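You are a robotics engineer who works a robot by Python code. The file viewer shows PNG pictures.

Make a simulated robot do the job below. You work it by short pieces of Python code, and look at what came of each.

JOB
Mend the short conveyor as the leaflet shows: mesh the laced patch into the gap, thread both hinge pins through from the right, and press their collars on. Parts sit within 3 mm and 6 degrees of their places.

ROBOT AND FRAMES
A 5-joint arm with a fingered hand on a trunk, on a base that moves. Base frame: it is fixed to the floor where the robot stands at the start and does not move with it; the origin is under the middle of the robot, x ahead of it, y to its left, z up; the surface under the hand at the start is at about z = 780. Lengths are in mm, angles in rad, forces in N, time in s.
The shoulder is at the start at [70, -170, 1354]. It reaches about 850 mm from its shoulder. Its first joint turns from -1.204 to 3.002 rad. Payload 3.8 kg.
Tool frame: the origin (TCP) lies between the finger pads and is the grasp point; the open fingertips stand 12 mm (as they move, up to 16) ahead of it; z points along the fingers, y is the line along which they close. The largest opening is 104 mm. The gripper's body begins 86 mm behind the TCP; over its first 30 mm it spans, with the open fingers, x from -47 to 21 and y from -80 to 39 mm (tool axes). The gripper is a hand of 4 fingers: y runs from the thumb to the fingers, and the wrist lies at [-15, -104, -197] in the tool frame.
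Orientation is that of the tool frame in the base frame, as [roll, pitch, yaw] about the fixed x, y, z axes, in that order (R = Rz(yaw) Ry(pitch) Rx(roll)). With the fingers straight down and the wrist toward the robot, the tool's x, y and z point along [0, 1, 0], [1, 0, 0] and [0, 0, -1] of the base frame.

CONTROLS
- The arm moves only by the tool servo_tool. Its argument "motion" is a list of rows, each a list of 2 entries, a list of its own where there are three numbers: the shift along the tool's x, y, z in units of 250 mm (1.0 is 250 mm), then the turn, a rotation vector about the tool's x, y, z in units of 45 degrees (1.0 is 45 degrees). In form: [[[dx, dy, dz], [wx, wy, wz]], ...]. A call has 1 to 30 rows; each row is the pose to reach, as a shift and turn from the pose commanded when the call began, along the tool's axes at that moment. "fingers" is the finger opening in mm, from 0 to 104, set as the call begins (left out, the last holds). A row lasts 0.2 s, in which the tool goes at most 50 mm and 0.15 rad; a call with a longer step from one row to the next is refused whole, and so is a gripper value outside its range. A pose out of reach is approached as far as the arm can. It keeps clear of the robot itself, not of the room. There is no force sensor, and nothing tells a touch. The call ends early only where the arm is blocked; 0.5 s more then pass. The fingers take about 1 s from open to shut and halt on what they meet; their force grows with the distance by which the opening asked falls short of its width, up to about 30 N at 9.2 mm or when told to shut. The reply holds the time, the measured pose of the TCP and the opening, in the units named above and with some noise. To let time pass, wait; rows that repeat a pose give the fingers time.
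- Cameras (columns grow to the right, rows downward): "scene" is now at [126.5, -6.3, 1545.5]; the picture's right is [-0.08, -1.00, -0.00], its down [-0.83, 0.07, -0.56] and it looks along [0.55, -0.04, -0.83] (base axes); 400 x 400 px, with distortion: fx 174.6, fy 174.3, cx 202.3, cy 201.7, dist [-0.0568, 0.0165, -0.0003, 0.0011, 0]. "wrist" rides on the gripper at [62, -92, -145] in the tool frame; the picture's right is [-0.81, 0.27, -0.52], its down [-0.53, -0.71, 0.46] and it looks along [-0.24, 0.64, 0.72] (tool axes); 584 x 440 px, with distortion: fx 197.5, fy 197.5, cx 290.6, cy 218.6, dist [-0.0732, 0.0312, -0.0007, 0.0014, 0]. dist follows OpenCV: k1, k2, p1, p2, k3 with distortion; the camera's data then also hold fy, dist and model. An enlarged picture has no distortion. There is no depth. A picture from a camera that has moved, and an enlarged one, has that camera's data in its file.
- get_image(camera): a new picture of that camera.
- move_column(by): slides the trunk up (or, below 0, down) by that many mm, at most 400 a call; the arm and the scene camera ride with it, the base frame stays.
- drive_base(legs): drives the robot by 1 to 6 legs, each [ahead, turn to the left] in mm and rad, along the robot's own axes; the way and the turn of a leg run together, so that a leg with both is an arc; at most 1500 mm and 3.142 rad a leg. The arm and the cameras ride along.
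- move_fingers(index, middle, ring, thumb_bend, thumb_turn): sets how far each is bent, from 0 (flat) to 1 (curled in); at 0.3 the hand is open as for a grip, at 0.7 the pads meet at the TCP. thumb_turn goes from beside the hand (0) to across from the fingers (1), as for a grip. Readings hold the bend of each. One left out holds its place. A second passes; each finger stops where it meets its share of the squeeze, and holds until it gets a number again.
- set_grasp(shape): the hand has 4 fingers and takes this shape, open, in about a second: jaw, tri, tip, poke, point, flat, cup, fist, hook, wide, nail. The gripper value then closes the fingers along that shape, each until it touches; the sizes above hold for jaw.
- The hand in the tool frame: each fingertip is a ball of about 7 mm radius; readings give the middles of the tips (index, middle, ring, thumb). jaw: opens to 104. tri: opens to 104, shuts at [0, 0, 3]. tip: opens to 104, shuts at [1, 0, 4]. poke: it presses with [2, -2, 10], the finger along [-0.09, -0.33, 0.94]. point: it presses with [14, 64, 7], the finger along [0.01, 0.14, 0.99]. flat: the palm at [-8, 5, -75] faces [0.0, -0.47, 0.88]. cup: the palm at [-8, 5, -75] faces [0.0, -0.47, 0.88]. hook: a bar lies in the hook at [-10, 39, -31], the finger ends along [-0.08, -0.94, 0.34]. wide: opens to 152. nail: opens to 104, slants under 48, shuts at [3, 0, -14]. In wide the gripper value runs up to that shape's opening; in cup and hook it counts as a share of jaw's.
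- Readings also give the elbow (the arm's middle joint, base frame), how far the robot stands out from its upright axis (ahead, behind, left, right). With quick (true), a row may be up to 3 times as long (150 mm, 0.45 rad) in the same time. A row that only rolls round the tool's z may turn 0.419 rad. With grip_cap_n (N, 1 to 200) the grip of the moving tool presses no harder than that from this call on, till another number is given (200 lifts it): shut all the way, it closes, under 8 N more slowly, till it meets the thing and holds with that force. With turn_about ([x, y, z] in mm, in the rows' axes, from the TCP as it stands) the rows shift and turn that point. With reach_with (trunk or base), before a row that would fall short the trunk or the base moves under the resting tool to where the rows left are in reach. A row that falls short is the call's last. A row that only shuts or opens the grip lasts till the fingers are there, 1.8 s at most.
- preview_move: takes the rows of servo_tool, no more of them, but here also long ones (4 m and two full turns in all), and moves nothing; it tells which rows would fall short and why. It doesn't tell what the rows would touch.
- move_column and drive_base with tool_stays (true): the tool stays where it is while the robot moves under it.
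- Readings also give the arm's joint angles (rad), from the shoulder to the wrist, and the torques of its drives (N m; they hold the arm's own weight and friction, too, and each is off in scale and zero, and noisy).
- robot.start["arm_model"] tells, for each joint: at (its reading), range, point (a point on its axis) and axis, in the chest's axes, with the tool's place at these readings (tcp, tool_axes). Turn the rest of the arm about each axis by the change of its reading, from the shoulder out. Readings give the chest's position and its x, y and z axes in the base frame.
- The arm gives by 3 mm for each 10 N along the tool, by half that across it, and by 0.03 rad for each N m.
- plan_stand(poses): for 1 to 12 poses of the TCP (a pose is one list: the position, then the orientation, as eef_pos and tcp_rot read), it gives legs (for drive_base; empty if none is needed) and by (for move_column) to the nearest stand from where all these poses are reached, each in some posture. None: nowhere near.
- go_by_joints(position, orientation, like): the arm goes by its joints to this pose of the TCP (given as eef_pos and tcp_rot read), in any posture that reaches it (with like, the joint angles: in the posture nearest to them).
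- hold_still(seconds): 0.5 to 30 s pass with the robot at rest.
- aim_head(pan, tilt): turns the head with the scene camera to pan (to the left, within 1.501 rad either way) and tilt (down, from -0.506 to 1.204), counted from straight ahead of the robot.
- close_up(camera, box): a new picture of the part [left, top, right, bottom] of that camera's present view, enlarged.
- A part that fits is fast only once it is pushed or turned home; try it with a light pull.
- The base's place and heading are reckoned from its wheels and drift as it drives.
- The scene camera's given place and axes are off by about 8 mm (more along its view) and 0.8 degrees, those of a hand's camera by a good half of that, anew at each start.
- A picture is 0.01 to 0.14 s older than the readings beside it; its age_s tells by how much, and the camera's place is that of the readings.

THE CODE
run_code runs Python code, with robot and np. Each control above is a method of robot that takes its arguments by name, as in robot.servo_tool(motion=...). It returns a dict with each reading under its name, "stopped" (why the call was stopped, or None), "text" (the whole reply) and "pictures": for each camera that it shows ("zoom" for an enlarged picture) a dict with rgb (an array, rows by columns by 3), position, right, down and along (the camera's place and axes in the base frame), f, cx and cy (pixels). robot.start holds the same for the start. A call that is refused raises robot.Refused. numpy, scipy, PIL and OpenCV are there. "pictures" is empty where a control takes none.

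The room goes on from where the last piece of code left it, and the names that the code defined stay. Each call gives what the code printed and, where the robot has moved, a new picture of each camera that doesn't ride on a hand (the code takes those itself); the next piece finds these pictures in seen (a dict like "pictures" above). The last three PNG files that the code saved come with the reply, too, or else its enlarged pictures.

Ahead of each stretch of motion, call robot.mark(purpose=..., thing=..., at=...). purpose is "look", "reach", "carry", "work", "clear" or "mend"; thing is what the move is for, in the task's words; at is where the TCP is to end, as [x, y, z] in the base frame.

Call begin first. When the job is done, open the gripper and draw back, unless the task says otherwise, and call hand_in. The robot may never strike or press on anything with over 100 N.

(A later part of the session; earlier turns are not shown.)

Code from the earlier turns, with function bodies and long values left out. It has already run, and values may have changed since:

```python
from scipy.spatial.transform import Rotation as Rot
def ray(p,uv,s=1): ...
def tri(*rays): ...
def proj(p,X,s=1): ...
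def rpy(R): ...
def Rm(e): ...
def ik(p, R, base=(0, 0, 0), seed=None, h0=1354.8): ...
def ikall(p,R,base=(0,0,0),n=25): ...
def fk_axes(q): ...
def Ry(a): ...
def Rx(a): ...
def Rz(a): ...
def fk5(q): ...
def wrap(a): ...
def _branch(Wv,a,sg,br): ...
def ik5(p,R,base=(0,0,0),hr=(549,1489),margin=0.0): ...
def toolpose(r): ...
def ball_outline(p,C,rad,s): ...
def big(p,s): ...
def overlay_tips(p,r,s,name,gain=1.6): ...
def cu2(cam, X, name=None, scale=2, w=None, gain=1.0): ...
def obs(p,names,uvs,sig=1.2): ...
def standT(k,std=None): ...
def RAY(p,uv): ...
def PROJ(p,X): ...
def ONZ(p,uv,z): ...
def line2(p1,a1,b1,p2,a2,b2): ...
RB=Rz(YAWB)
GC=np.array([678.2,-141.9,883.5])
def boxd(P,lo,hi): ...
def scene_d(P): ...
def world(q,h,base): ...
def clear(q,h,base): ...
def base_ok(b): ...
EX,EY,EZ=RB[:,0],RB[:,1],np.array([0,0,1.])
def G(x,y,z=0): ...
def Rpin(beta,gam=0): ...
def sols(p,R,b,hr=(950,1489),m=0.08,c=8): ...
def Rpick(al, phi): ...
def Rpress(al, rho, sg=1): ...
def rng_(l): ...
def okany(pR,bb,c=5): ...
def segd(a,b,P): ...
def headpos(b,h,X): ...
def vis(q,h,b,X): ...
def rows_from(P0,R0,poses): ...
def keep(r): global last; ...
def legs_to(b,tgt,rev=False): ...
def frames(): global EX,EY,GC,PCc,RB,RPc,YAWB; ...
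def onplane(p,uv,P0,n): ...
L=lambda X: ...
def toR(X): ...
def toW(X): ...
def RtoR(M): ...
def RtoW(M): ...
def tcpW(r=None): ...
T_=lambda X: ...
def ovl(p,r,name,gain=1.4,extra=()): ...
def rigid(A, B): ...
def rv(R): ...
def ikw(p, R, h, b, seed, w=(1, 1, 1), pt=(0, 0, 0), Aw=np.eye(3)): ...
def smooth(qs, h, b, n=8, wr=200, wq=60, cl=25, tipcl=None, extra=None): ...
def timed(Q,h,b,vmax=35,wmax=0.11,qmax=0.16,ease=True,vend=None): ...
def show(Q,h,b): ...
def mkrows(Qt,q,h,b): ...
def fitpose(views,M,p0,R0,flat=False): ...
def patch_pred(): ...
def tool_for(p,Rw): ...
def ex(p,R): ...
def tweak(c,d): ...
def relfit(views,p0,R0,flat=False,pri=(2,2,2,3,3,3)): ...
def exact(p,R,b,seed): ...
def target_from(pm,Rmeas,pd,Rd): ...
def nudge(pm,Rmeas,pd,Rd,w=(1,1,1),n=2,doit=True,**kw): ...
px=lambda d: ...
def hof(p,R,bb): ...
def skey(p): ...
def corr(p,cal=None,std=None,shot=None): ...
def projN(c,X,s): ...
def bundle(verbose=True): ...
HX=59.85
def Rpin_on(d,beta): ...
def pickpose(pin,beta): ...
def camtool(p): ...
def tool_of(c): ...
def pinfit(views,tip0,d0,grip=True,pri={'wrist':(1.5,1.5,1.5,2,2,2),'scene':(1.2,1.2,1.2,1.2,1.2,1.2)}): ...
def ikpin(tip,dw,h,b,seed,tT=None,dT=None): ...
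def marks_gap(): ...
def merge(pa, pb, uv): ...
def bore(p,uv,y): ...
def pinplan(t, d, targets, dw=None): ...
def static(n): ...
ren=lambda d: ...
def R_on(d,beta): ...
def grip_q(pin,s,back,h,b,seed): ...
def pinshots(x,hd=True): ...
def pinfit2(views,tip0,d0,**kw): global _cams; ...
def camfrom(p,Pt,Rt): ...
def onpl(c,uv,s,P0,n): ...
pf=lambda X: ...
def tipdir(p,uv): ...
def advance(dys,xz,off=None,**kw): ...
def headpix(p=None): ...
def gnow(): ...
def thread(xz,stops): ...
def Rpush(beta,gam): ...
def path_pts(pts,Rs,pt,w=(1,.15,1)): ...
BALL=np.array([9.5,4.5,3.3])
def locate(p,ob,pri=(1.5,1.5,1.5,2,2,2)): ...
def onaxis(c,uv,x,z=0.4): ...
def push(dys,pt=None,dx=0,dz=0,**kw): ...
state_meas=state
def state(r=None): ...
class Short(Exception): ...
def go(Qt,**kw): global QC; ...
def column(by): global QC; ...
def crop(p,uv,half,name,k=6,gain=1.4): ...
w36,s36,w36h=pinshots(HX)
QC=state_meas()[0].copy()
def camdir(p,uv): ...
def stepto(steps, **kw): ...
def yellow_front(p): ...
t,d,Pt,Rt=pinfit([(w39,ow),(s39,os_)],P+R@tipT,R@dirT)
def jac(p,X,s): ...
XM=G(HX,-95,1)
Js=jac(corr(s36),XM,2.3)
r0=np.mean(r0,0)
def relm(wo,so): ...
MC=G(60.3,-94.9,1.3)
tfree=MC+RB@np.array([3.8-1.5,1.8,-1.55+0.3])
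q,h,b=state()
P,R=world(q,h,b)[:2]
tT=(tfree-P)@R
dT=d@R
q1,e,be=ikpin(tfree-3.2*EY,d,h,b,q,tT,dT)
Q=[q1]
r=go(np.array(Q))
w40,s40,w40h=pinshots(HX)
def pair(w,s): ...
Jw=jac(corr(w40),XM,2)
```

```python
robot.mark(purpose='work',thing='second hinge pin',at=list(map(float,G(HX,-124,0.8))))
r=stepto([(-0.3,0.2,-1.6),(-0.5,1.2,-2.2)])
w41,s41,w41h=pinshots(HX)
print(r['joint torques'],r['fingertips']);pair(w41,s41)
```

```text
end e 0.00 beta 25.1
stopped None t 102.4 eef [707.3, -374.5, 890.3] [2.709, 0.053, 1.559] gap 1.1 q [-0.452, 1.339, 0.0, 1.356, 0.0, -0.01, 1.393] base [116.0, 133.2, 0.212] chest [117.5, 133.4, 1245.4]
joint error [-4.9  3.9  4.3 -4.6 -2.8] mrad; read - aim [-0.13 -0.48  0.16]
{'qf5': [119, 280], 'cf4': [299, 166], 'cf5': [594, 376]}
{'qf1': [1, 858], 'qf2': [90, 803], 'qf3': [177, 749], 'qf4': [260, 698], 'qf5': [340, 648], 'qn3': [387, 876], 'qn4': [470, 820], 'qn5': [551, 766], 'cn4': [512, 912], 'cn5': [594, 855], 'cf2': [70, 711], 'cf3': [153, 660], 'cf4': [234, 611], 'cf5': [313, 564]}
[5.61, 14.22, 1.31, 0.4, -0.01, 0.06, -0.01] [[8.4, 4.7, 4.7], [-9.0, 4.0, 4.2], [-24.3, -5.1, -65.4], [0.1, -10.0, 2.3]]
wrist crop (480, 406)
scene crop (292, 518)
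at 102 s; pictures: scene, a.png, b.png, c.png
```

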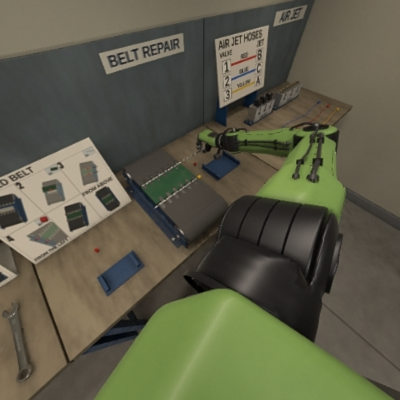

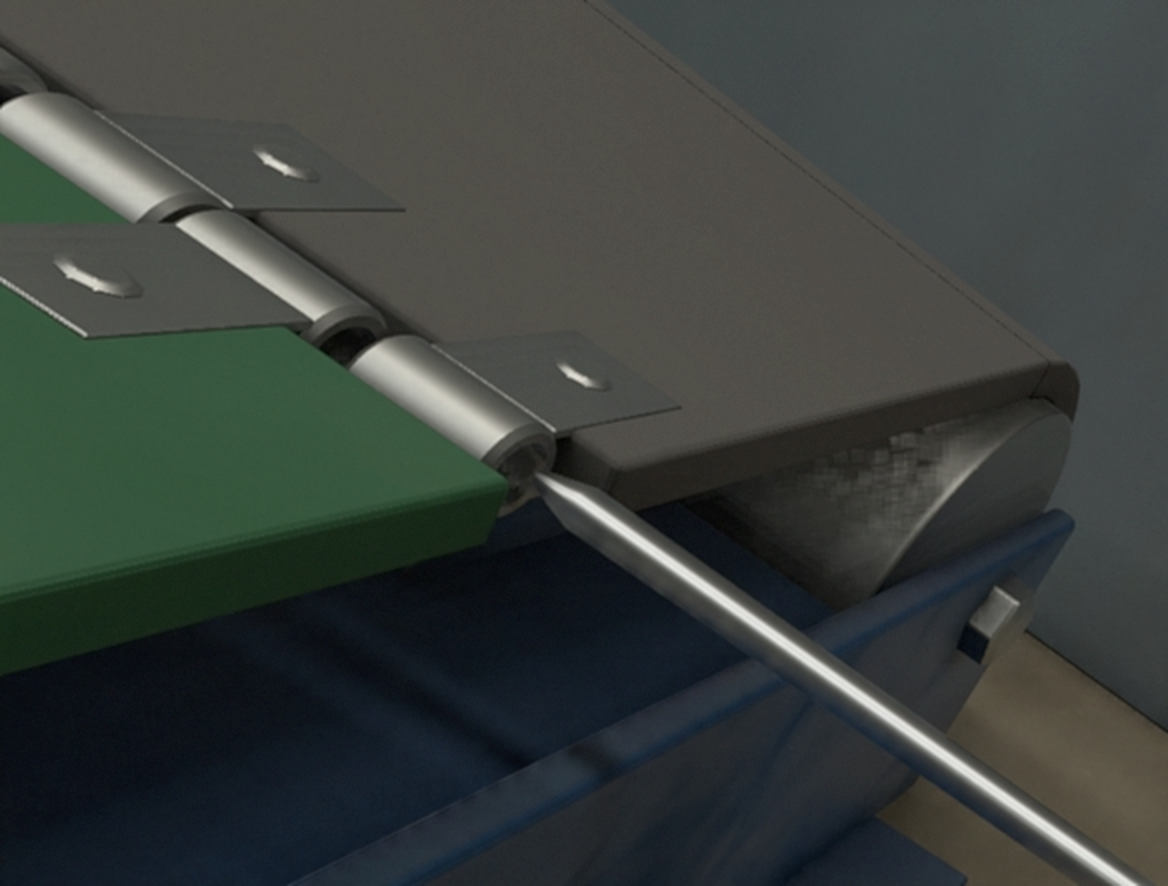

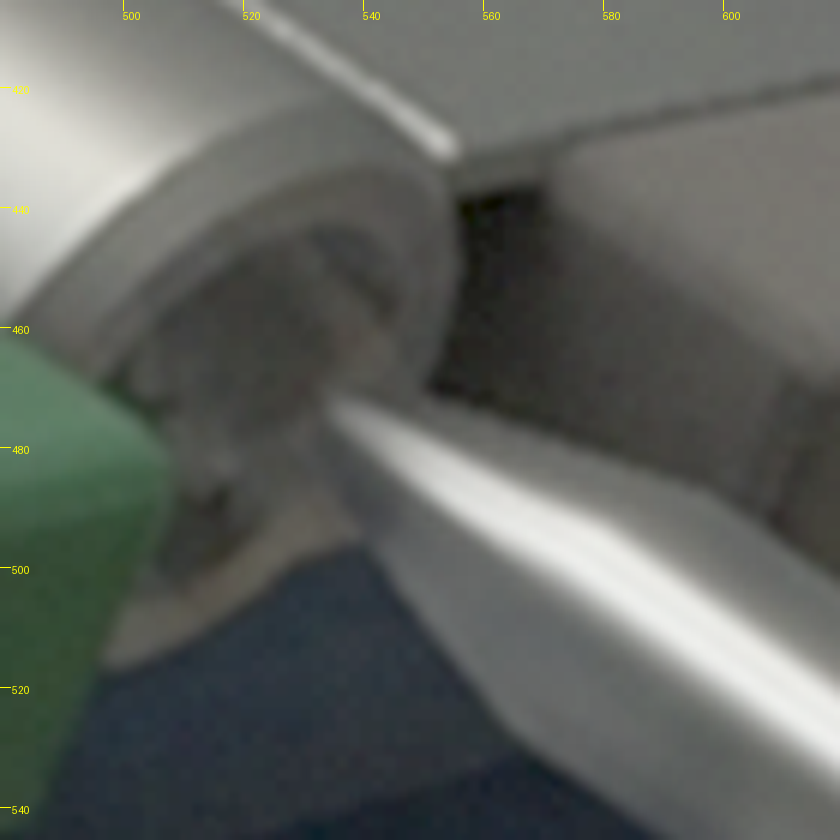

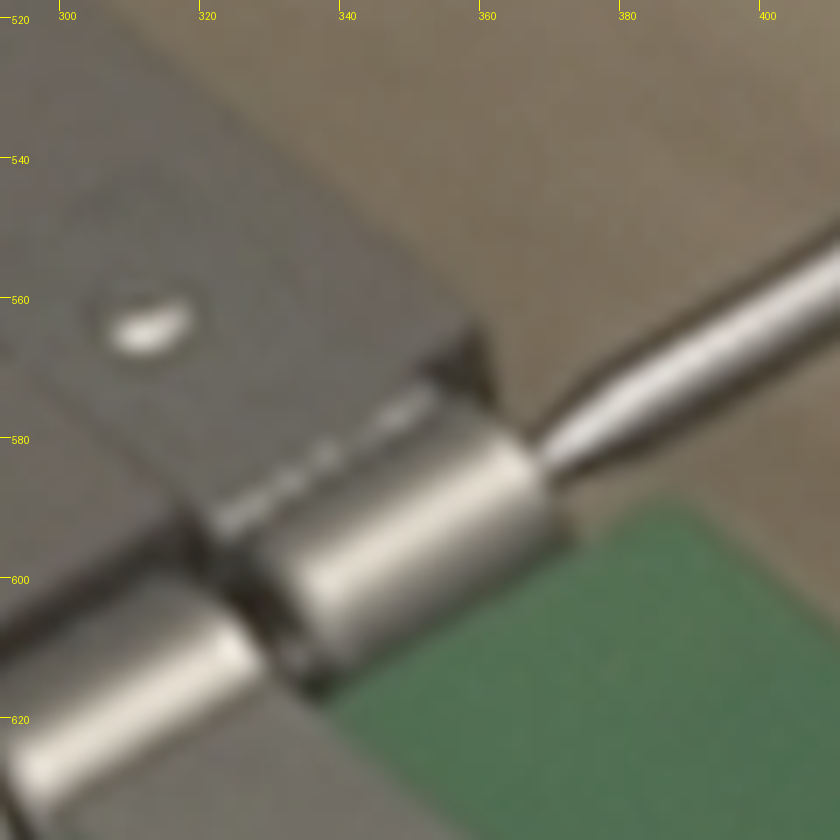

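```python
x=relm((533-518.5,473-472),(54,20.2))
r=stepto([(-0.1,1.3,-0.4),(-0.2,2.8,-0.5),(-0.2,4.5,-0.5)])
w42,s42,w42h=pinshots(HX)
print(r['joint torques'],r['fingertips']);pair(w42,s42)
```

```text
tip from mouth centre [-0.1  -1.17  0.74] res [-0.6  0.5 -0.2 -1. ] sd [0.31 0.16 0.26]
end e 0.00 beta 24.9
stopped None t 103.3 eef [705.8, -371.8, 888.5] [2.71, 0.052, 1.559] gap 1.1 q [-0.452, 1.337, 0.0, 1.368, 0.0, -0.021, 1.391] base [116.0, 133.2, 0.212] chest [117.5, 133.3, 1245.4]
joint error [-0.9  0.1 -0.8  1.  -7.5] mrad; read - aim [-1.6  -2.23 -1.14]
{'qf5': [137, 288], 'cf4': [313, 169], 'cf5': [608, 379]}
{'qf2': [85, 801], 'qf3': [172, 747], 'qf4': [257, 694], 'qf5': [339, 643], 'qn3': [386, 875], 'qn4': [471, 818], 'qn5': [552, 763], 'cn4': [513, 912], 'cn5': [596, 854], 'cf2': [64, 708], 'cf3': [149, 656], 'cf4': [231, 607], 'cf5': [311, 558]}
[5.05, 15.04, 0.98, 0.45, -0.03, 0.01, 0.08] [[8.4, 4.7, 4.7], [-9.0, 4.0, 4.2], [-24.3, -5.1, -65.4], [-1.2, -9.9, 1.8]]
wrist crop (496, 412)
scene crop (290, 513)
at 103 s; pictures: scene, a.png, b.png, c.png
```

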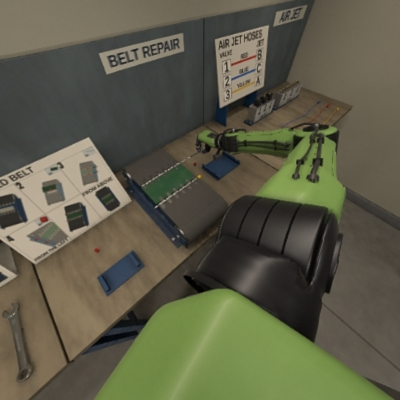

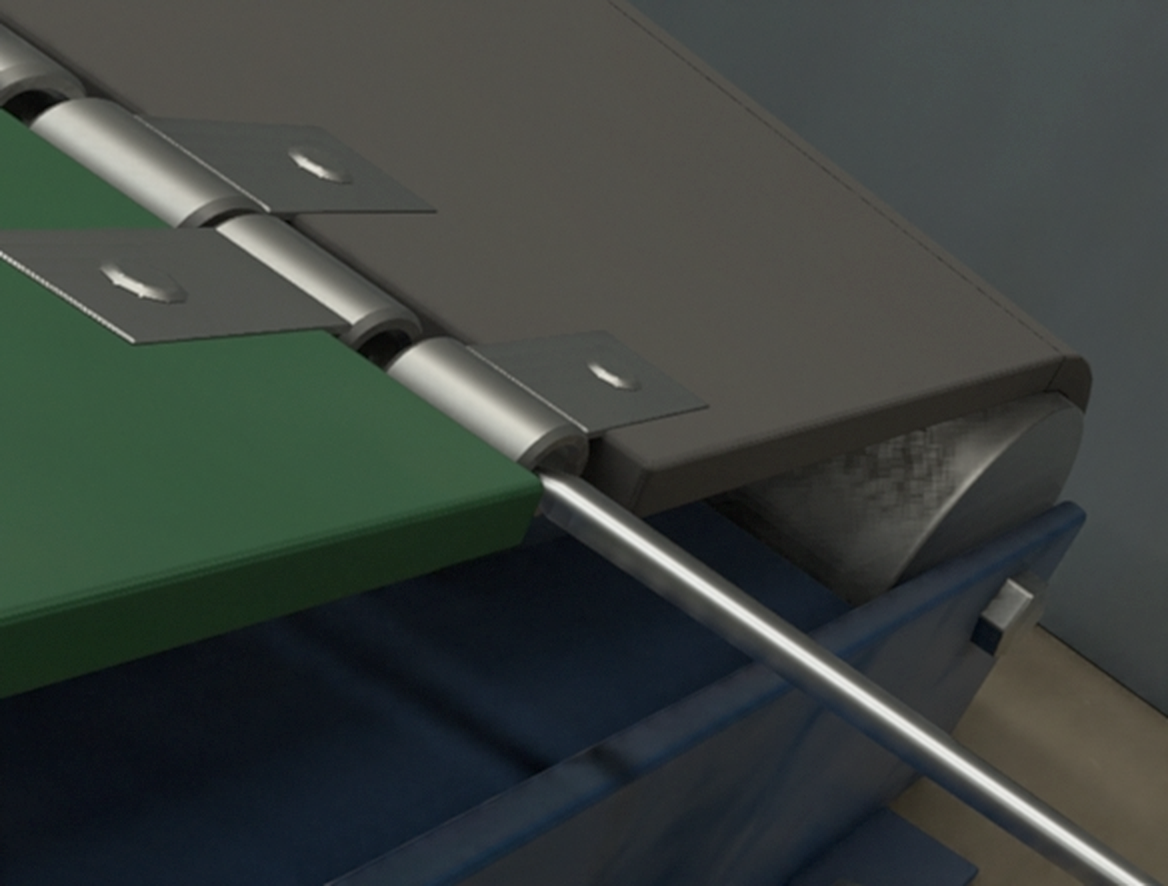

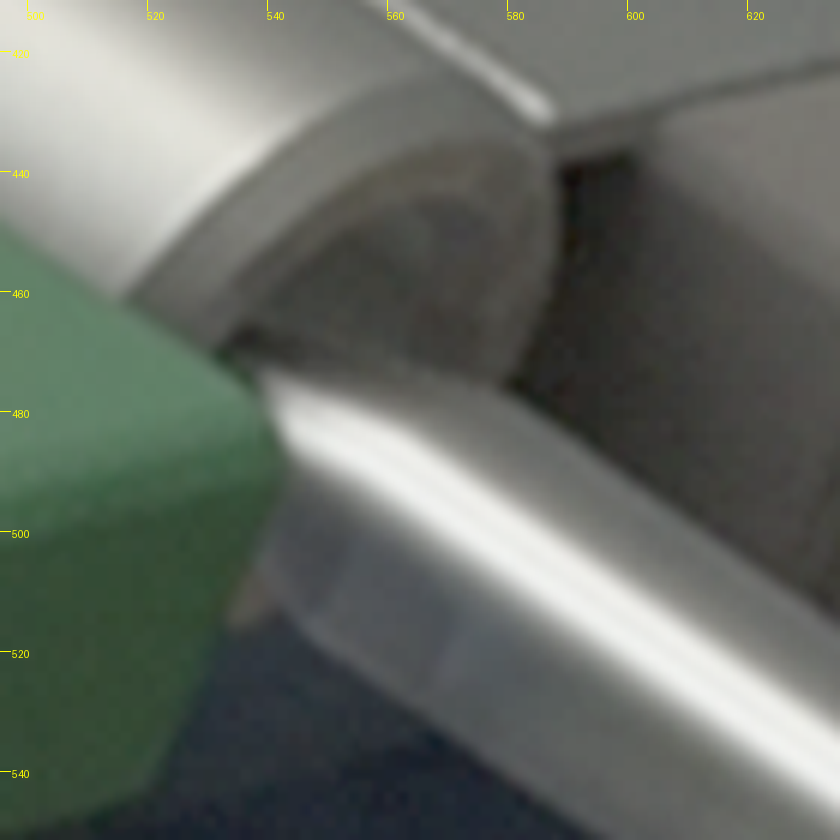

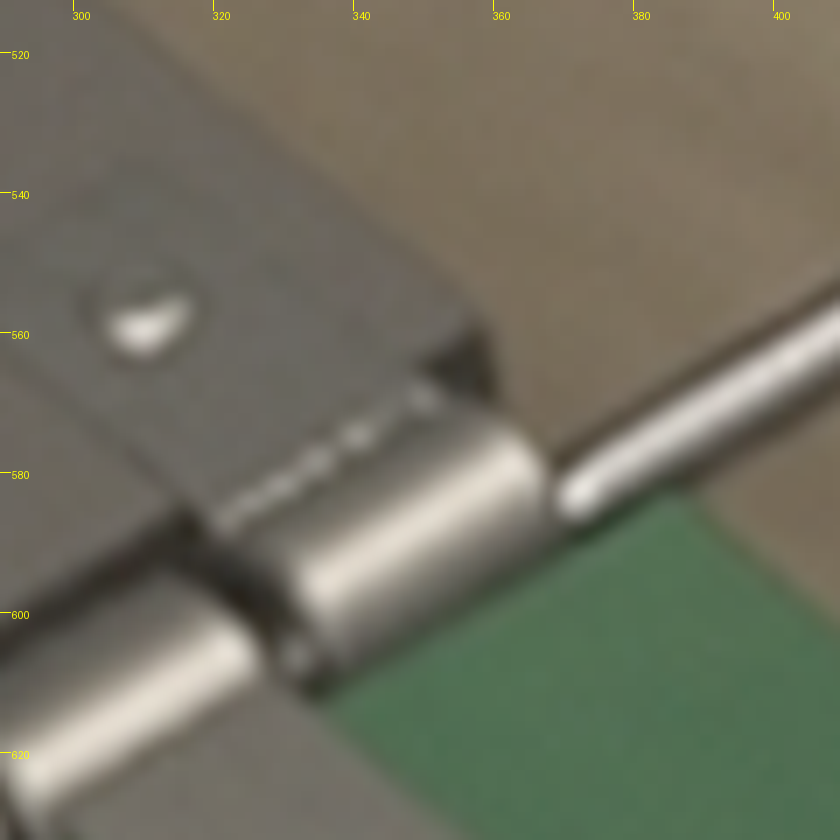

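```python
r=stepto([(0.3,3,0.3),(0.6,7,0.6),(0.8,11,0.8),(0.8,15,0.8),(0.8,19,0.8)])
w43=cu2('wrist',G(HX,-85),'a.png',2,w=150,gain=1.3);s43=cu2('scene',G(HX,-140),'b.png',2.3,gain=1.25)
print(r['joint torques'],r['fingertips'],gnow(),headpix())
```

```text
end e 0.00 beta 24.5
stopped None t 104.7 eef [708.3, -350.6, 890.9] [2.709, 0.054, 1.559] gap 1.2 q [-0.447, 1.325, 0.0, 1.436, 0.0, -0.093, 1.377] base [116.0, 133.2, 0.212] chest [116.8, 133.0, 1248.0]
joint error [ 12.9 -18.6  -2.9  -2.  -29.7] mrad; read - aim [ 0.41  0.27 -2.13]
[5.72, 13.89, 1.26, 1.06, -0.01, 0.02, 0.01] [[8.4, 4.7, 4.7], [-9.0, 4.0, 4.2], [-24.3, -5.1, -65.4], [-1.2, -9.9, 1.8]] [  59.64 -207.4     1.77] [ 401.8  466.6 5568.8]
at 105 s; pictures: scene, a.png, b.png
```

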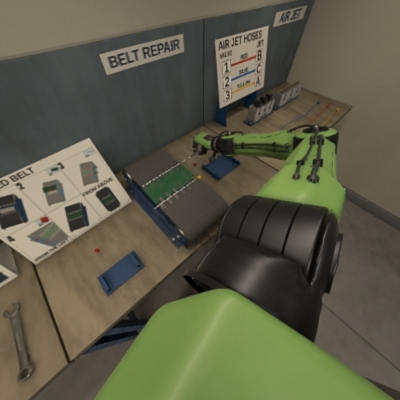

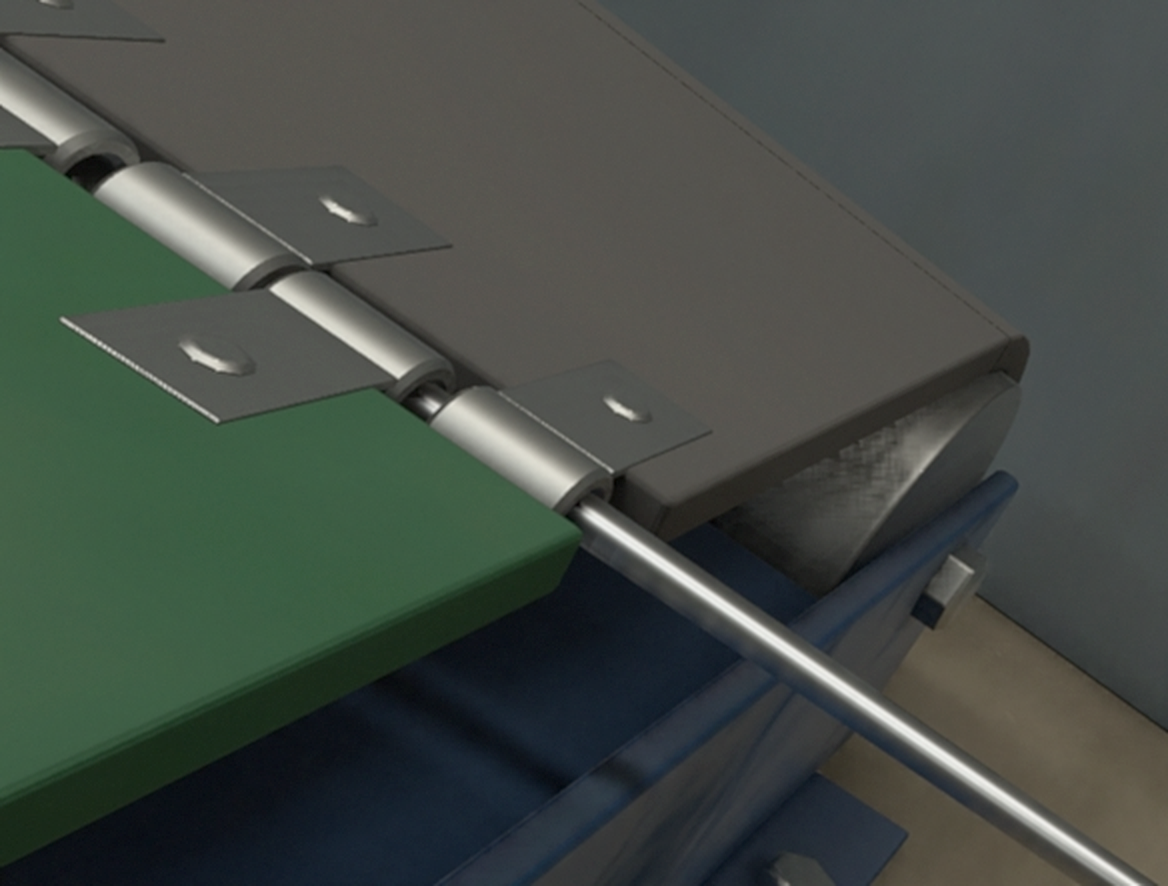

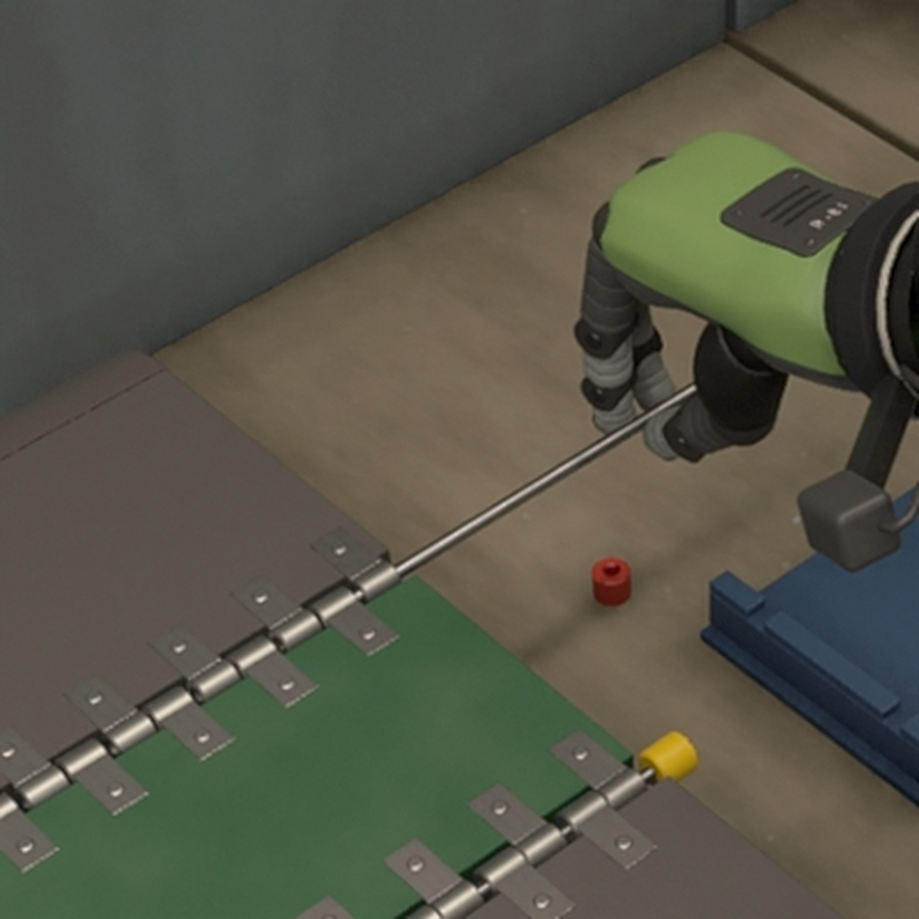

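```python
def resync():
    global QC
    QC=state_meas()[0].copy()
resync();h0=headpix();g=gnow();print(g)
r=stepto([(0.2,y,-0.3) for y in (5,11,18,25,32,39,44)])
h1=headpix();print(r['joint torques'],gnow(),h0,h1)
if abs(h1[0]-h0[0])<25 and r['joint torques'][5]<0.7:
    resync();g=gnow();D=-124-g[1]
    r=stepto([(0,y,0) for y in np.array([.13,.3,.48,.66,.84,1])*D])
    print(r['joint torques'],gnow(),headpix())
w44=cu2('wrist',G(HX,-40),'a.png',2,w=220,gain=1.3);s44=cu2('scene',G(HX-20,-50),'b.png',2.3,w=80,gain=1.25)
```

```text
[  59.73 -207.49    0.55]
end e 0.00 beta 25.5
stopped None t 107.0 eef [708.9, -308.5, 888.1] [2.709, 0.052, 1.556] gap 1.2 q [-0.443, 1.306, 0.0, 1.583, 0.0, -0.241, 1.358] base [116.0, 133.2, 0.212] chest [116.8, 131.7, 1244.7]
joint error [-16.5  21.6   3.   -0.3  24.8] mrad; read - aim [-0.25 -0.15  1.09]
[4.85, 13.75, 1.3, 0.51, 0.06, 0.16, -0.01] [  59.7  -165.08   -2.65] [ 401.8  466.6 5576.6] [ 398.3  473.7 5509.1]
end e 0.00 beta 26.7
stopped None t 108.6 eef [709.2, -266.2, 889.8] [2.675, 0.051, 1.554] gap 1.2 q [-0.387, 1.222, 0.0, 1.707, 0.0, -0.375, 1.269] base [116.0, 133.2, 0.212] chest [117.2, 133.0, 1243.1]
joint error [-0.7  9.5  7.2 -6.4 13.8] mrad; read - aim [0.3  0.4  3.17]
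[5.87, 12.26, 1.15, 2.13, 0.07, 0.43, 0.04] [  58.91 -123.07   -2.02] [ 404.5  469.3 5534.7]
at 109 s; pictures: scene, a.png, b.png
```

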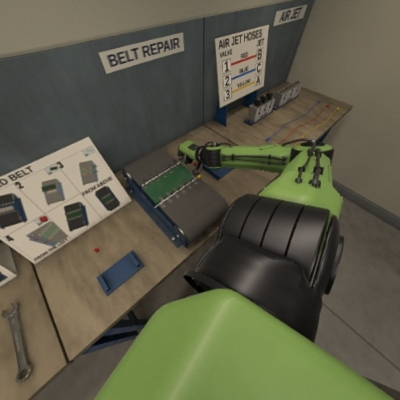

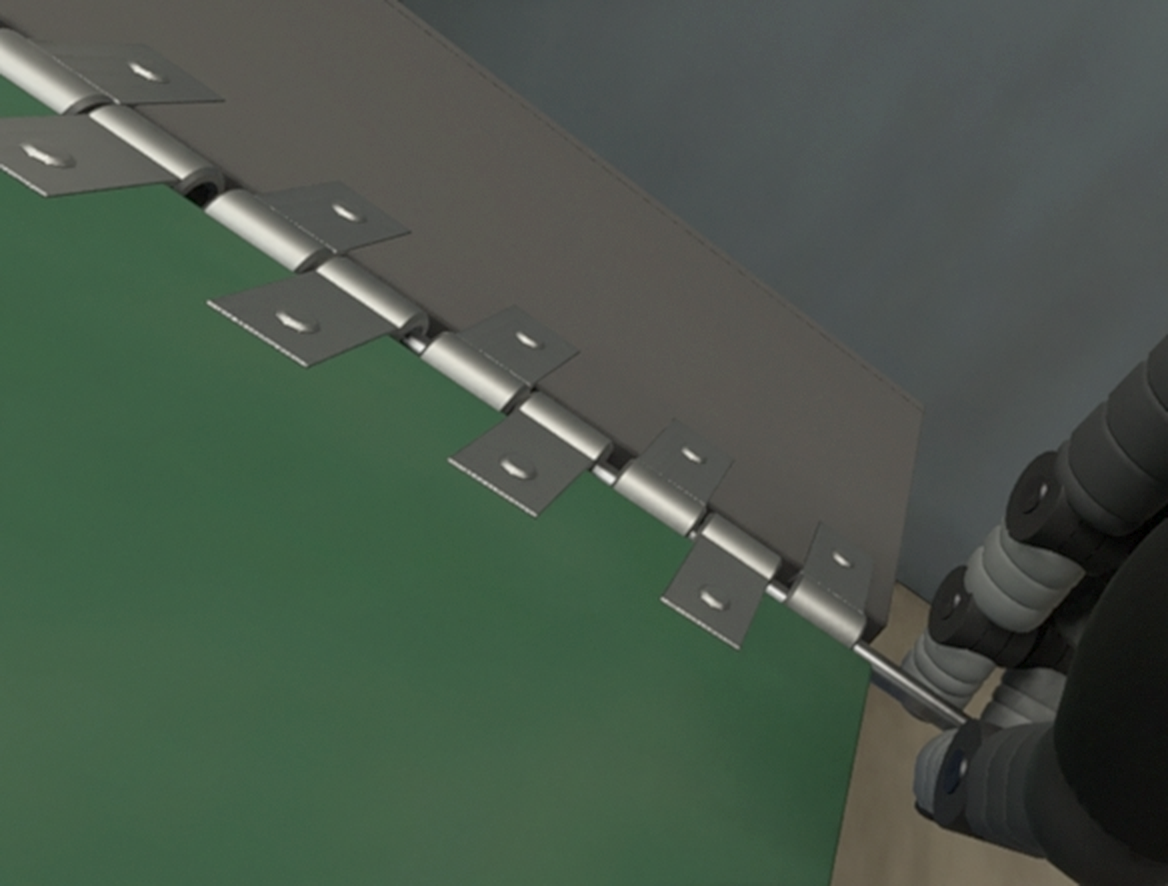

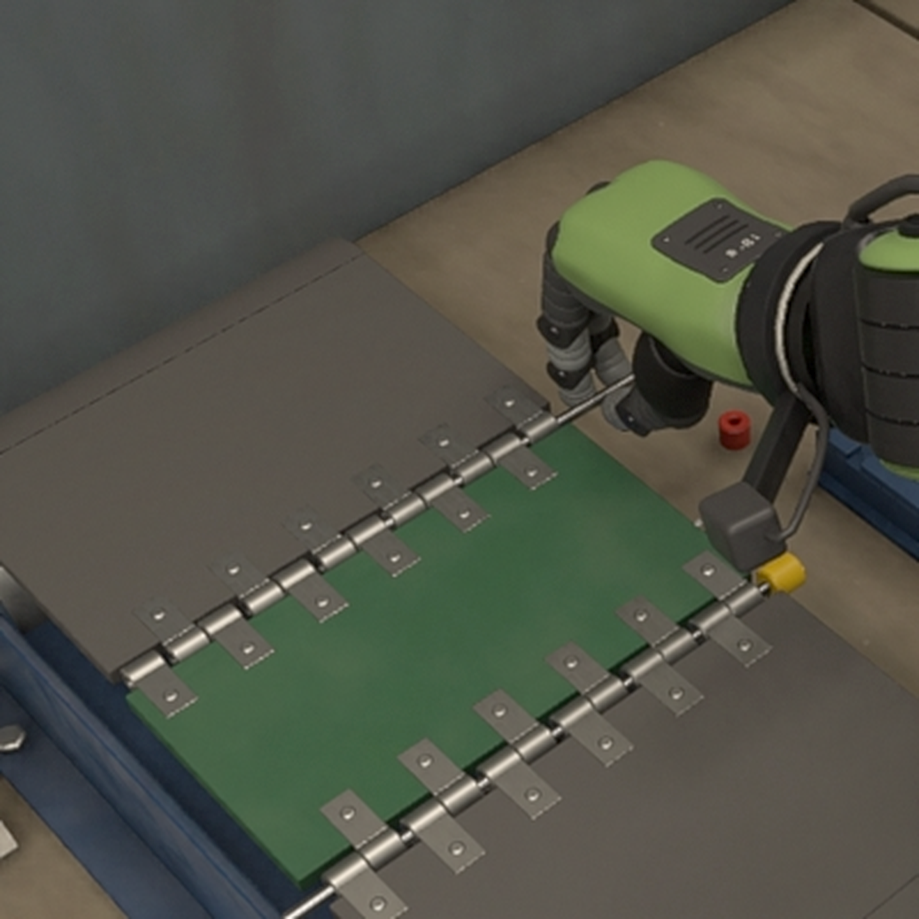

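```python
resync();q,h,b=state();P,R=world(q,h,b)[:2];print('ball now',(P+R@BALL-GC)@RB,'R',(R.T@RB).round(2))
Qs=path_pts([G(HX,y,0.8) for y in (-240,-200,-160,-121)],[Rpush(26,18)]*4,BALL)
```

```text
ball now [  66.53 -112.75    0.81] R [[-0.    1.   -0.05]
 [ 0.89  0.03  0.45]
 [ 0.45 -0.04 -0.89]]
[  59.8 -240.     0.8] e 0.02 z [ 0.68  0.28 -0.68] y [ 0.71 -0.02  0.7 ] [-0.11  1.05  0.8   0.75  1.27] [ 96. 106. 266.]
[  59.8 -200.     0.8] e 0.00 z [ 0.56  0.3  -0.77] y [ 0.81 -0.    0.58] [-0.28  1.15  1.08  0.51  1.41] [ 93. 137. 278.]
[  59.9 -160.     0.8] e 0.00 z [ 0.48  0.31 -0.82] y [ 0.86 -0.    0.51] [-0.37  1.22  1.29  0.32  1.49] [ 70. 119. 286.]
[  59.9 -121.     0.8] e 0.00 z [ 0.46  0.31 -0.83] y [ 0.88 -0.    0.48] [-0.4   1.23  1.44  0.17  1.51] [ 34.  93. 287.]
at 109 s; pictures: none, as the robot has not moved
```

```python
Qs=path_pts([G(HX,y,0.8) for y in (-240,-200,-160,-121)],[Rpush(26,g_) for g_ in (10,11,13,14)],BALL)
```

```text
[  59.8 -240.     0.8] e 0.00 z [ 0.53  0.17 -0.83] y [ 0.84 -0.    0.54] [-0.32  1.21  1.07  0.41  1.39] [112. 155. 286.]
[  59.8 -200.     0.8] e 0.00 z [ 0.46  0.19 -0.87] y [ 0.88 -0.    0.47] [-0.41  1.28  1.25  0.26  1.49] [ 96. 143. 293.]
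[  59.9 -160.     0.8] e 0.00 z [ 0.43  0.22 -0.87] y [ 0.9  -0.    0.44] [-0.44  1.29  1.38  0.16  1.53] [ 68. 119. 294.]
[  59.9 -121.     0.8] e 0.00 z [ 0.43  0.24 -0.87] y [ 0.89 -0.    0.45] [-0.43  1.27  1.5   0.05  1.52] [ 32.  94. 292.]
at 109 s; pictures: none, as the robot has not moved
```

```python
MID=np.array([9.5,-0.5,3.3])
q,h,b=state();P,R=world(q,h,b)[:2];X0=(P+R@MID-GC)@RB;print(X0)
out=[q.copy()];sd=q
Rn=R.copy();Rend=Rpush(26,10);dv=rv(Rend@Rn.T)
for y,f in ((-122,.08),(-145,.3),(-175,.55),(-205,.8),(-228,.95)):
    X=G(X0[0]+(HX-X0[0])*min(1,2*f),y,X0[2]+(0.8-X0[2])*min(1,2*f));sd,e,dr=ikw(X,Rot.from_rotvec(dv*f).as_matrix()@Rn,h,b,sd,w=(1,.15,1),pt=MID,Aw=RB);out.append(sd);print(y,round(e,2),dr)
out.append(Qs[0])
robot.mark(purpose='reach',thing='head of the second hinge pin',at=list(map(float,world(Qs[0],h,b)[0])))
r=go(np.array(out),fingers=36)
w45=cu2('wrist',G(HX,-205),'a.png',2,w=150,gain=1.3);s45=cu2('scene',G(HX,-170),'b.png',2.3,gain=1.25)
P,R=tcpW();print('ball',(P+R@BALL-GC)@RB,r['fingertips'])
```

```text
[  62.06 -112.88   -1.44]
-122 0.0 [-0.   0.5  0. ]
-145 0.0 [0.   1.8  0.01]
-175 0.0 [0.01 2.13 0.02]
-205 0.0 [-0.01 -0.97 -0.02]
-228 0.0 [-0.06 -5.15 -0.14]
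stopped None t 111.2 eef [705.7, -351.9, 889.7] [2.672, -0.099, 1.613] gap 33.3 q [-0.424, 1.292, 0.0, 1.316, 0.0, 0.145, 1.45] base [116.0, 133.2, 0.212] chest [117.3, 131.6, 1250.1]
Traceback (most recent call last):
  File "code130", line 10, in <module>
    r=go(np.array(out),fingers=36)
  File "code98", line 13, in go
    if bad: QC=q2.copy();raise Short(r['text'])
                         ^^^^^^^^^^^^^^^^^^^^^^
Short: time_s: 111.2
eef_pos: [705.7, -351.9, 889.7]
tcp_rot: [2.672, -0.099, 1.613]
finger_gap: 33.3
shape: tri
bend: [0.56, 0.56, 0.95, 0.58, 1.0]
fingertips: [[9.4, 24.6, 3.8], [-8.8, 24.7, 4.0], [-25.0, -6.9, -56.2], [0.0, -25.7, 2.9]]
joint angles: [-0.424, 1.292, 0.0, 1.316, 0.0, 0.145, 1.45]
joint torques: [5.66, 13.62, 1.14, 0.87, -0.01, 0.15, -0.03]
elbow: [277.5, -344.4, 1148.8]
out of reach, approached as far as the arm can: row 5 (row 5: the arm can't take that pose from this posture; short by 11.0 mm and 0.017 rad)
joints allow a turn about the tool's z of: [0.0, 0.0]
trunk travel left (down, up): [-699.0, 241.0]
robot x, y, heading: [116.0, 133.2, 0.212]
stands out: [515.0, 272.0, 309.0, 647.0]
chest position: [117.3, 131.6, 1250.1]
chest axes: [[0.9785, 0.2064, 0.0], [-0.2064, 0.9785, 0.001], [0.0002, -0.001, 1.0]]
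head pan, tilt: [-0.977, 0.981]
at 111 s; pictures: scene
```

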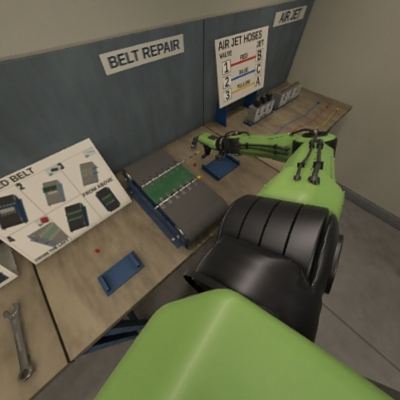

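```python
w45=cu2('wrist',G(HX,-205),'a.png',2,w=150,gain=1.3);s45=cu2('scene',G(HX,-170),'b.png',2.3,gain=1.25)
P,R=tcpW();print('mid',(P+R@MID-GC)@RB)
q,h,b=state();print(q,h,(world(q,h,b)[0]-P))
Qs=path_pts([G(HX,y,0.8) for y in (-240,-200,-160,-121)],[Rpush(26,g_) for g_ in (8,11,13,14)],BALL)
```

```text
mid [  58.89 -198.98   -0.5 ]
[-0.42  1.29  1.32  0.14  1.45] 1250.1 [-0.86 -0.46  1.89]
[  59.8 -240.     0.8] e 0.00 z [ 0.52  0.14 -0.84] y [ 0.85 -0.    0.52] [-0.33  1.21  1.1   0.35  1.37] [109. 160. 286.]
[  59.8 -200.     0.8] e 0.00 z [ 0.48  0.19 -0.86] y [ 0.87 -0.    0.49] [-0.38  1.24  1.24  0.27  1.44] [ 93. 140. 288.]
[  59.9 -160.     0.8] e 0.00 z [ 0.46  0.22 -0.86] y [ 0.88 -0.    0.47] [-0.41  1.25  1.37  0.17  1.48] [ 67. 116. 289.]
[  59.9 -121.     0.8] e 0.00 z [ 0.45  0.24 -0.86] y [ 0.88 -0.    0.47] [-0.41  1.22  1.49  0.06  1.47] [ 32.  91. 286.]
at 111 s; pictures: a.png, b.png
```

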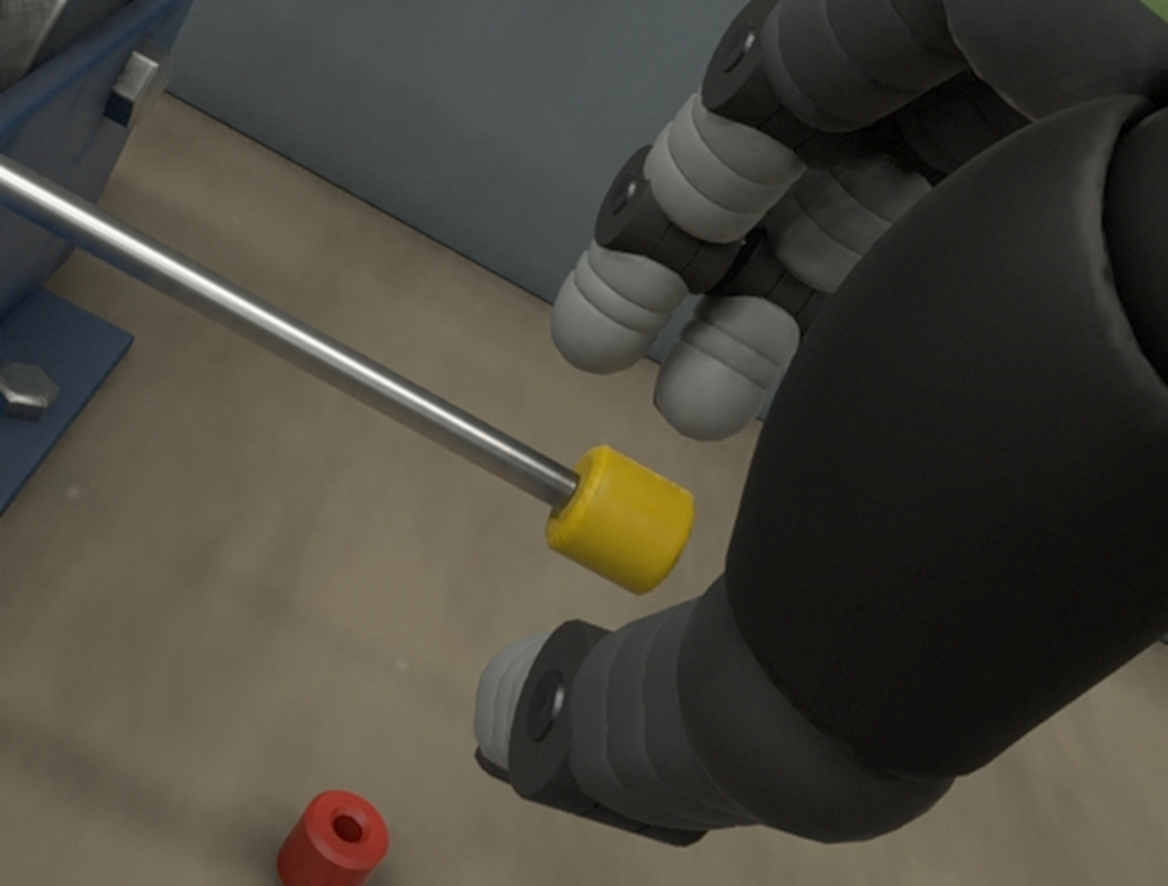

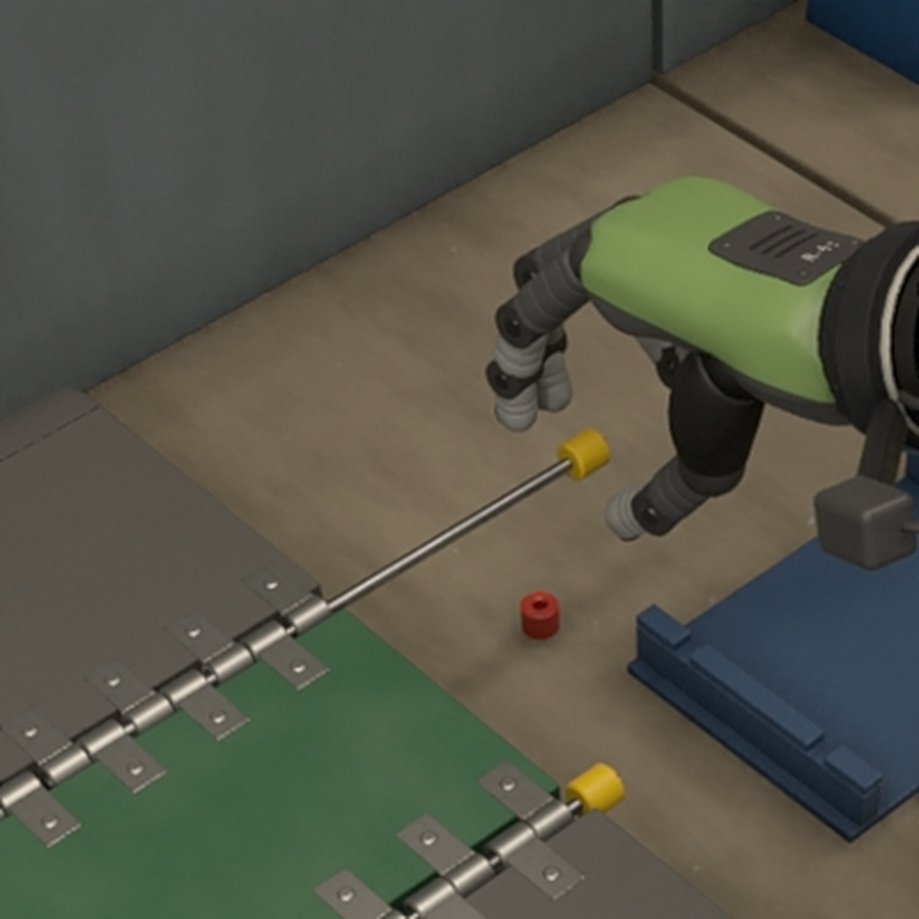

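```python
cw=camfrom(w45,P,R);cs=corr(s45)
dd=np.array([PROJ(s45,static(n)) for n in ('cf5','cf4','qf5','qn5')])-np.array([(272,584),(194,632),(299,668),(508,784)]);print(dd)
X,e=tri(ray(cw,(620,520),2),ray(cs,np.array((584,453))+dd.mean(0),2.3));print('head centre',(X-GC)@RB,e)
print('front on axis',onaxis(cw,(565,490),HX))
```

```text
[[0.17 0.75]
 [0.09 0.26]
 [0.65 0.54]
 [1.08 2.29]]
head centre [  58.05 -208.69    0.98] [0.32, 0.32]
front on axis (-201.34, 0.6)
at 111 s; pictures: none, as the robot has not moved
```

```python
resync();q,h,b=state();P,R=world(q,h,b)[:2];X0=(P+R@MID-GC)@RB;print(X0)
out=[];sd=q;Rn=R.copy();Rend=Rpush(27,6);dv=rv(Rend@Rn.T)
for y,f,k in ((-205,.15,0),(-214,.4,0),(-223,.65,0.2),(-231,.85,0.6),(-236,1,1)):
    pt=MID+(np.array(BALL)-MID)*k
    sd,e,dr=ikw(G(59,y,0.8),Rot.from_rotvec(dv*f).as_matrix()@Rn,h,b,sd,w=(1,.15,1),pt=pt,Aw=RB);out.append(sd);print(y,round(e,2),dr,sd)
r=go(np.array(out))
P,R=tcpW();print('ball',(P+R@BALL-GC)@RB,r['fingertips'])
```

```text
[  58.04 -199.47    1.37]
-205 0.0 [-0.01 -0.75 -0.01] [-0.41  1.28  1.29  0.17  1.43]
-214 0.0 [-0.01 -1.26 -0.02] [-0.4   1.27  1.26  0.19  1.42]
-223 0.0 [-0.02 -1.64 -0.03] [-0.39  1.26  1.22  0.22  1.41]
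-231 0.0 [-0.02 -1.83 -0.04] [-0.38  1.26  1.19  0.25  1.41]
-236 0.0 [-0.02 -1.79 -0.04] [-0.38  1.25  1.17  0.26  1.41]
stopped None t 112.9 eef [705.7, -373.7, 889.0] [2.646, -0.097, 1.6] gap 33.3 q [-0.389, 1.267, 0.0, 1.234, 0.0, 0.206, 1.428] base [116.0, 133.2, 0.212] chest [117.0, 132.5, 1248.0]
Traceback (most recent call last):
  File "code133", line 7, in <module>
    r=go(np.array(out))
  File "code98", line 13, in go
    if bad: QC=q2.copy();raise Short(r['text'])
                         ^^^^^^^^^^^^^^^^^^^^^^
Short: time_s: 112.9
eef_pos: [705.7, -373.7, 889.0]
tcp_rot: [2.646, -0.097, 1.6]
finger_gap: 33.3
shape: tri
bend: [0.56, 0.56, 0.95, 0.58, 1.0]
fingertips: [[9.4, 24.6, 3.8], [-8.8, 24.7, 4.0], [-25.0, -6.9, -56.2], [0.0, -25.7, 2.9]]
joint angles: [-0.389, 1.267, 0.0, 1.234, 0.0, 0.206, 1.428]
joint torques: [5.14, 15.35, 1.23, 0.91, -0.03, 0.12, -0.03]
elbow: [277.9, -335.7, 1141.4]
out of reach, approached as far as the arm can: row 4 (row 4: the arm can't take that pose from this posture; short by 8.0 mm and 0.0 rad)
joints allow a turn about the tool's z of: [0.0, 0.0]
trunk travel left (down, up): [-699.0, 241.0]
robot x, y, heading: [116.0, 133.2, 0.212]
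stands out: [510.0, 272.0, 309.0, 667.0]
chest position: [117.0, 132.5, 1248.0]
chest axes: [[0.9785, 0.2064, 0.0], [-0.2064, 0.9785, 0.0003], [0.0, -0.0003, 1.0]]
head pan, tilt: [-0.977, 0.981]
at 113 s; pictures: scene
```

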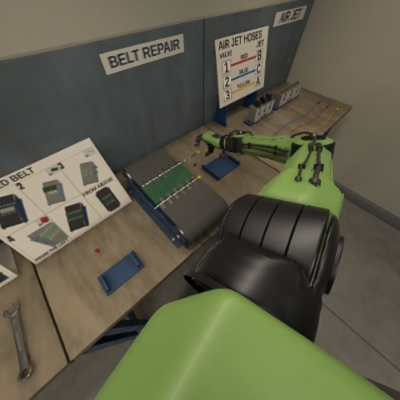

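```python
resync();q,h,b=state();P,R=world(q,h,b)[:2];X0=(P+R@MID-GC)@RB;print(X0,(tcpW()[0]+tcpW()[1]@MID-GC)@RB)
out=[];sd=q;Rn=R.copy();Rend=Rpush(27,2);dv=rv(Rend@Rn.T)
for y,f,k in ((-227,.35,0.3),(-232,.75,0.7),(-235,1,1)):
    pt=MID+(np.array(BALL)-MID)*k
    sd,e,dr=ikw(G(59,y,0.8),Rot.from_rotvec(dv*f).as_matrix()@Rn,h,b,sd,w=(1,.15,1),pt=pt,Aw=RB);out.append(sd);print(y,round(e,2),dr,sd)
print(robot.preview_move(motion=mkrows(np.array(out),q,h,b))['text'])
```

```text
[  59.27 -220.36   -0.14] [  59.56 -220.78   -1.19]
-227 0.0 [0.   0.51 0.01] [-0.41  1.29  1.24  0.18  1.44]
-232 0.0 [0.01 1.07 0.02] [-0.43  1.31  1.25  0.15  1.44]
-235 0.0 [0.01 1.48 0.02] [-0.44  1.32  1.26  0.13  1.44]
every row is in reach
fingertips at the last pose, as now bent (base frame): [[726.0, -379.0, 896.0], [726.0, -397.0, 895.0], [671.0, -414.0, 935.0], [679.0, -387.0, 875.0]]
at 113 s; pictures: scene
```

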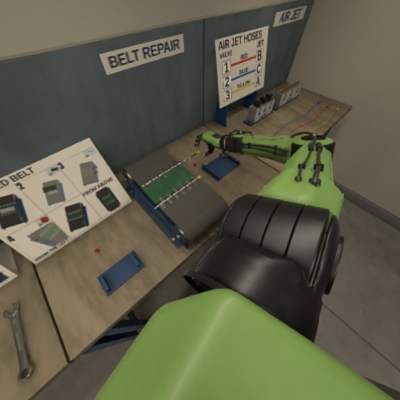

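```python
Pe,Re=world(out[-1],h,b)[:2]
print([toR(Pe+Re@np.array(f_)).round(1) for f_ in last['fingertips']])
r=go(np.array(out))
P,R=tcpW();print('ball',(P+R@BALL-GC)@RB,r['fingertips'])
```

```text
[array([ 724. , -378.6,  897. ]), array([ 724.1, -396.8,  896.3]), array([ 669.6, -413.9,  936.4]), array([ 678.2, -387.1,  875.8])]
stopped None t 114.0 eef [700.5, -389.6, 889.4] [2.699, -0.028, 1.571] gap 33.3 q [-0.449, 1.328, 0.0, 1.258, 0.0, 0.136, 1.445] base [116.0, 133.2, 0.212] chest [117.1, 132.4, 1247.6]
joint error [-6.9  7.6  0.4  3.   1.1] mrad; read - aim [ 0.23 -1.89  0.28]
ball [  59.33 -236.95    0.62] [[9.4, 24.6, 3.8], [-8.8, 24.7, 4.0], [-25.0, -6.9, -56.2], [0.0, -25.7, 2.9]]
at 114 s; pictures: scene
```

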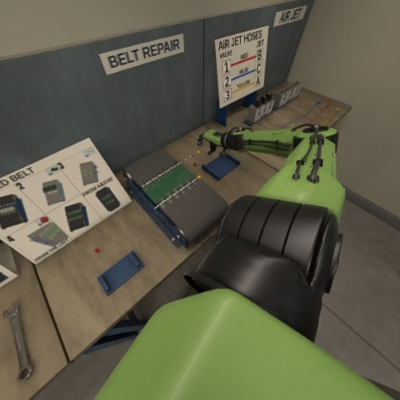

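```python
def ballpath(ys,gams,x=HX-0.3,z=0.8):
    q,h,b=state();out=[];sd=q
    for y,g_ in zip(ys,gams):
        sd,e,dr=ikw(G(x,y,z),Rpush(26,g_),h,b,sd,w=(1,.15,1),pt=BALL,Aw=RB);out.append(sd)
    return np.array(out)
robot.mark(purpose='work',thing='second hinge pin',at=list(map(float,G(HX-4,-130,2))))
ys=np.array([-231,-225,-219,-211,-201,-191,-182,-176]);Q=ballpath(ys+1,np.interp(ys,[-235,-121],[2,13]));print(Q[[0,-1]])
r=go(np.vstack([QC,Q]),fingers=0)
P,R=tcpW();print('ball',(P+R@BALL-GC)@RB,r['fingertips'],r['joint torques'])
w46=cu2('wrist',P+R@BALL+10*EY,'a.png',2,w=120,gain=1.3);s46=cu2('scene',G(HX,-100),'b.png',2.3,gain=1.25)
```

```text
[[-0.45  1.32  1.27  0.12  1.45]
 [-0.46  1.32  1.41  0.07  1.51]]
stopped None t 117.1 eef [702.6, -327.8, 887.9] [2.709, -0.118, 1.604] gap 0.0 q [-0.466, 1.326, 0.0, 1.414, 0.0, 0.054, 1.51] base [116.0, 133.2, 0.212] chest [117.6, 132.3, 1245.9]
joint error [ -3.4   3.6   7.1 -11.9   0.8] mrad; read - aim [-0.27  0.19  0.89]
ball [  59.8  -174.92   -0.07] [[10.0, 2.2, 4.9], [-9.1, 4.2, 2.8], [-24.3, -4.1, -67.0], [0.7, -3.0, 1.9]] [4.77, 14.13, 1.05, 1.03, 0.03, 0.27, 0.06]
at 117 s; pictures: scene, a.png, b.png
```

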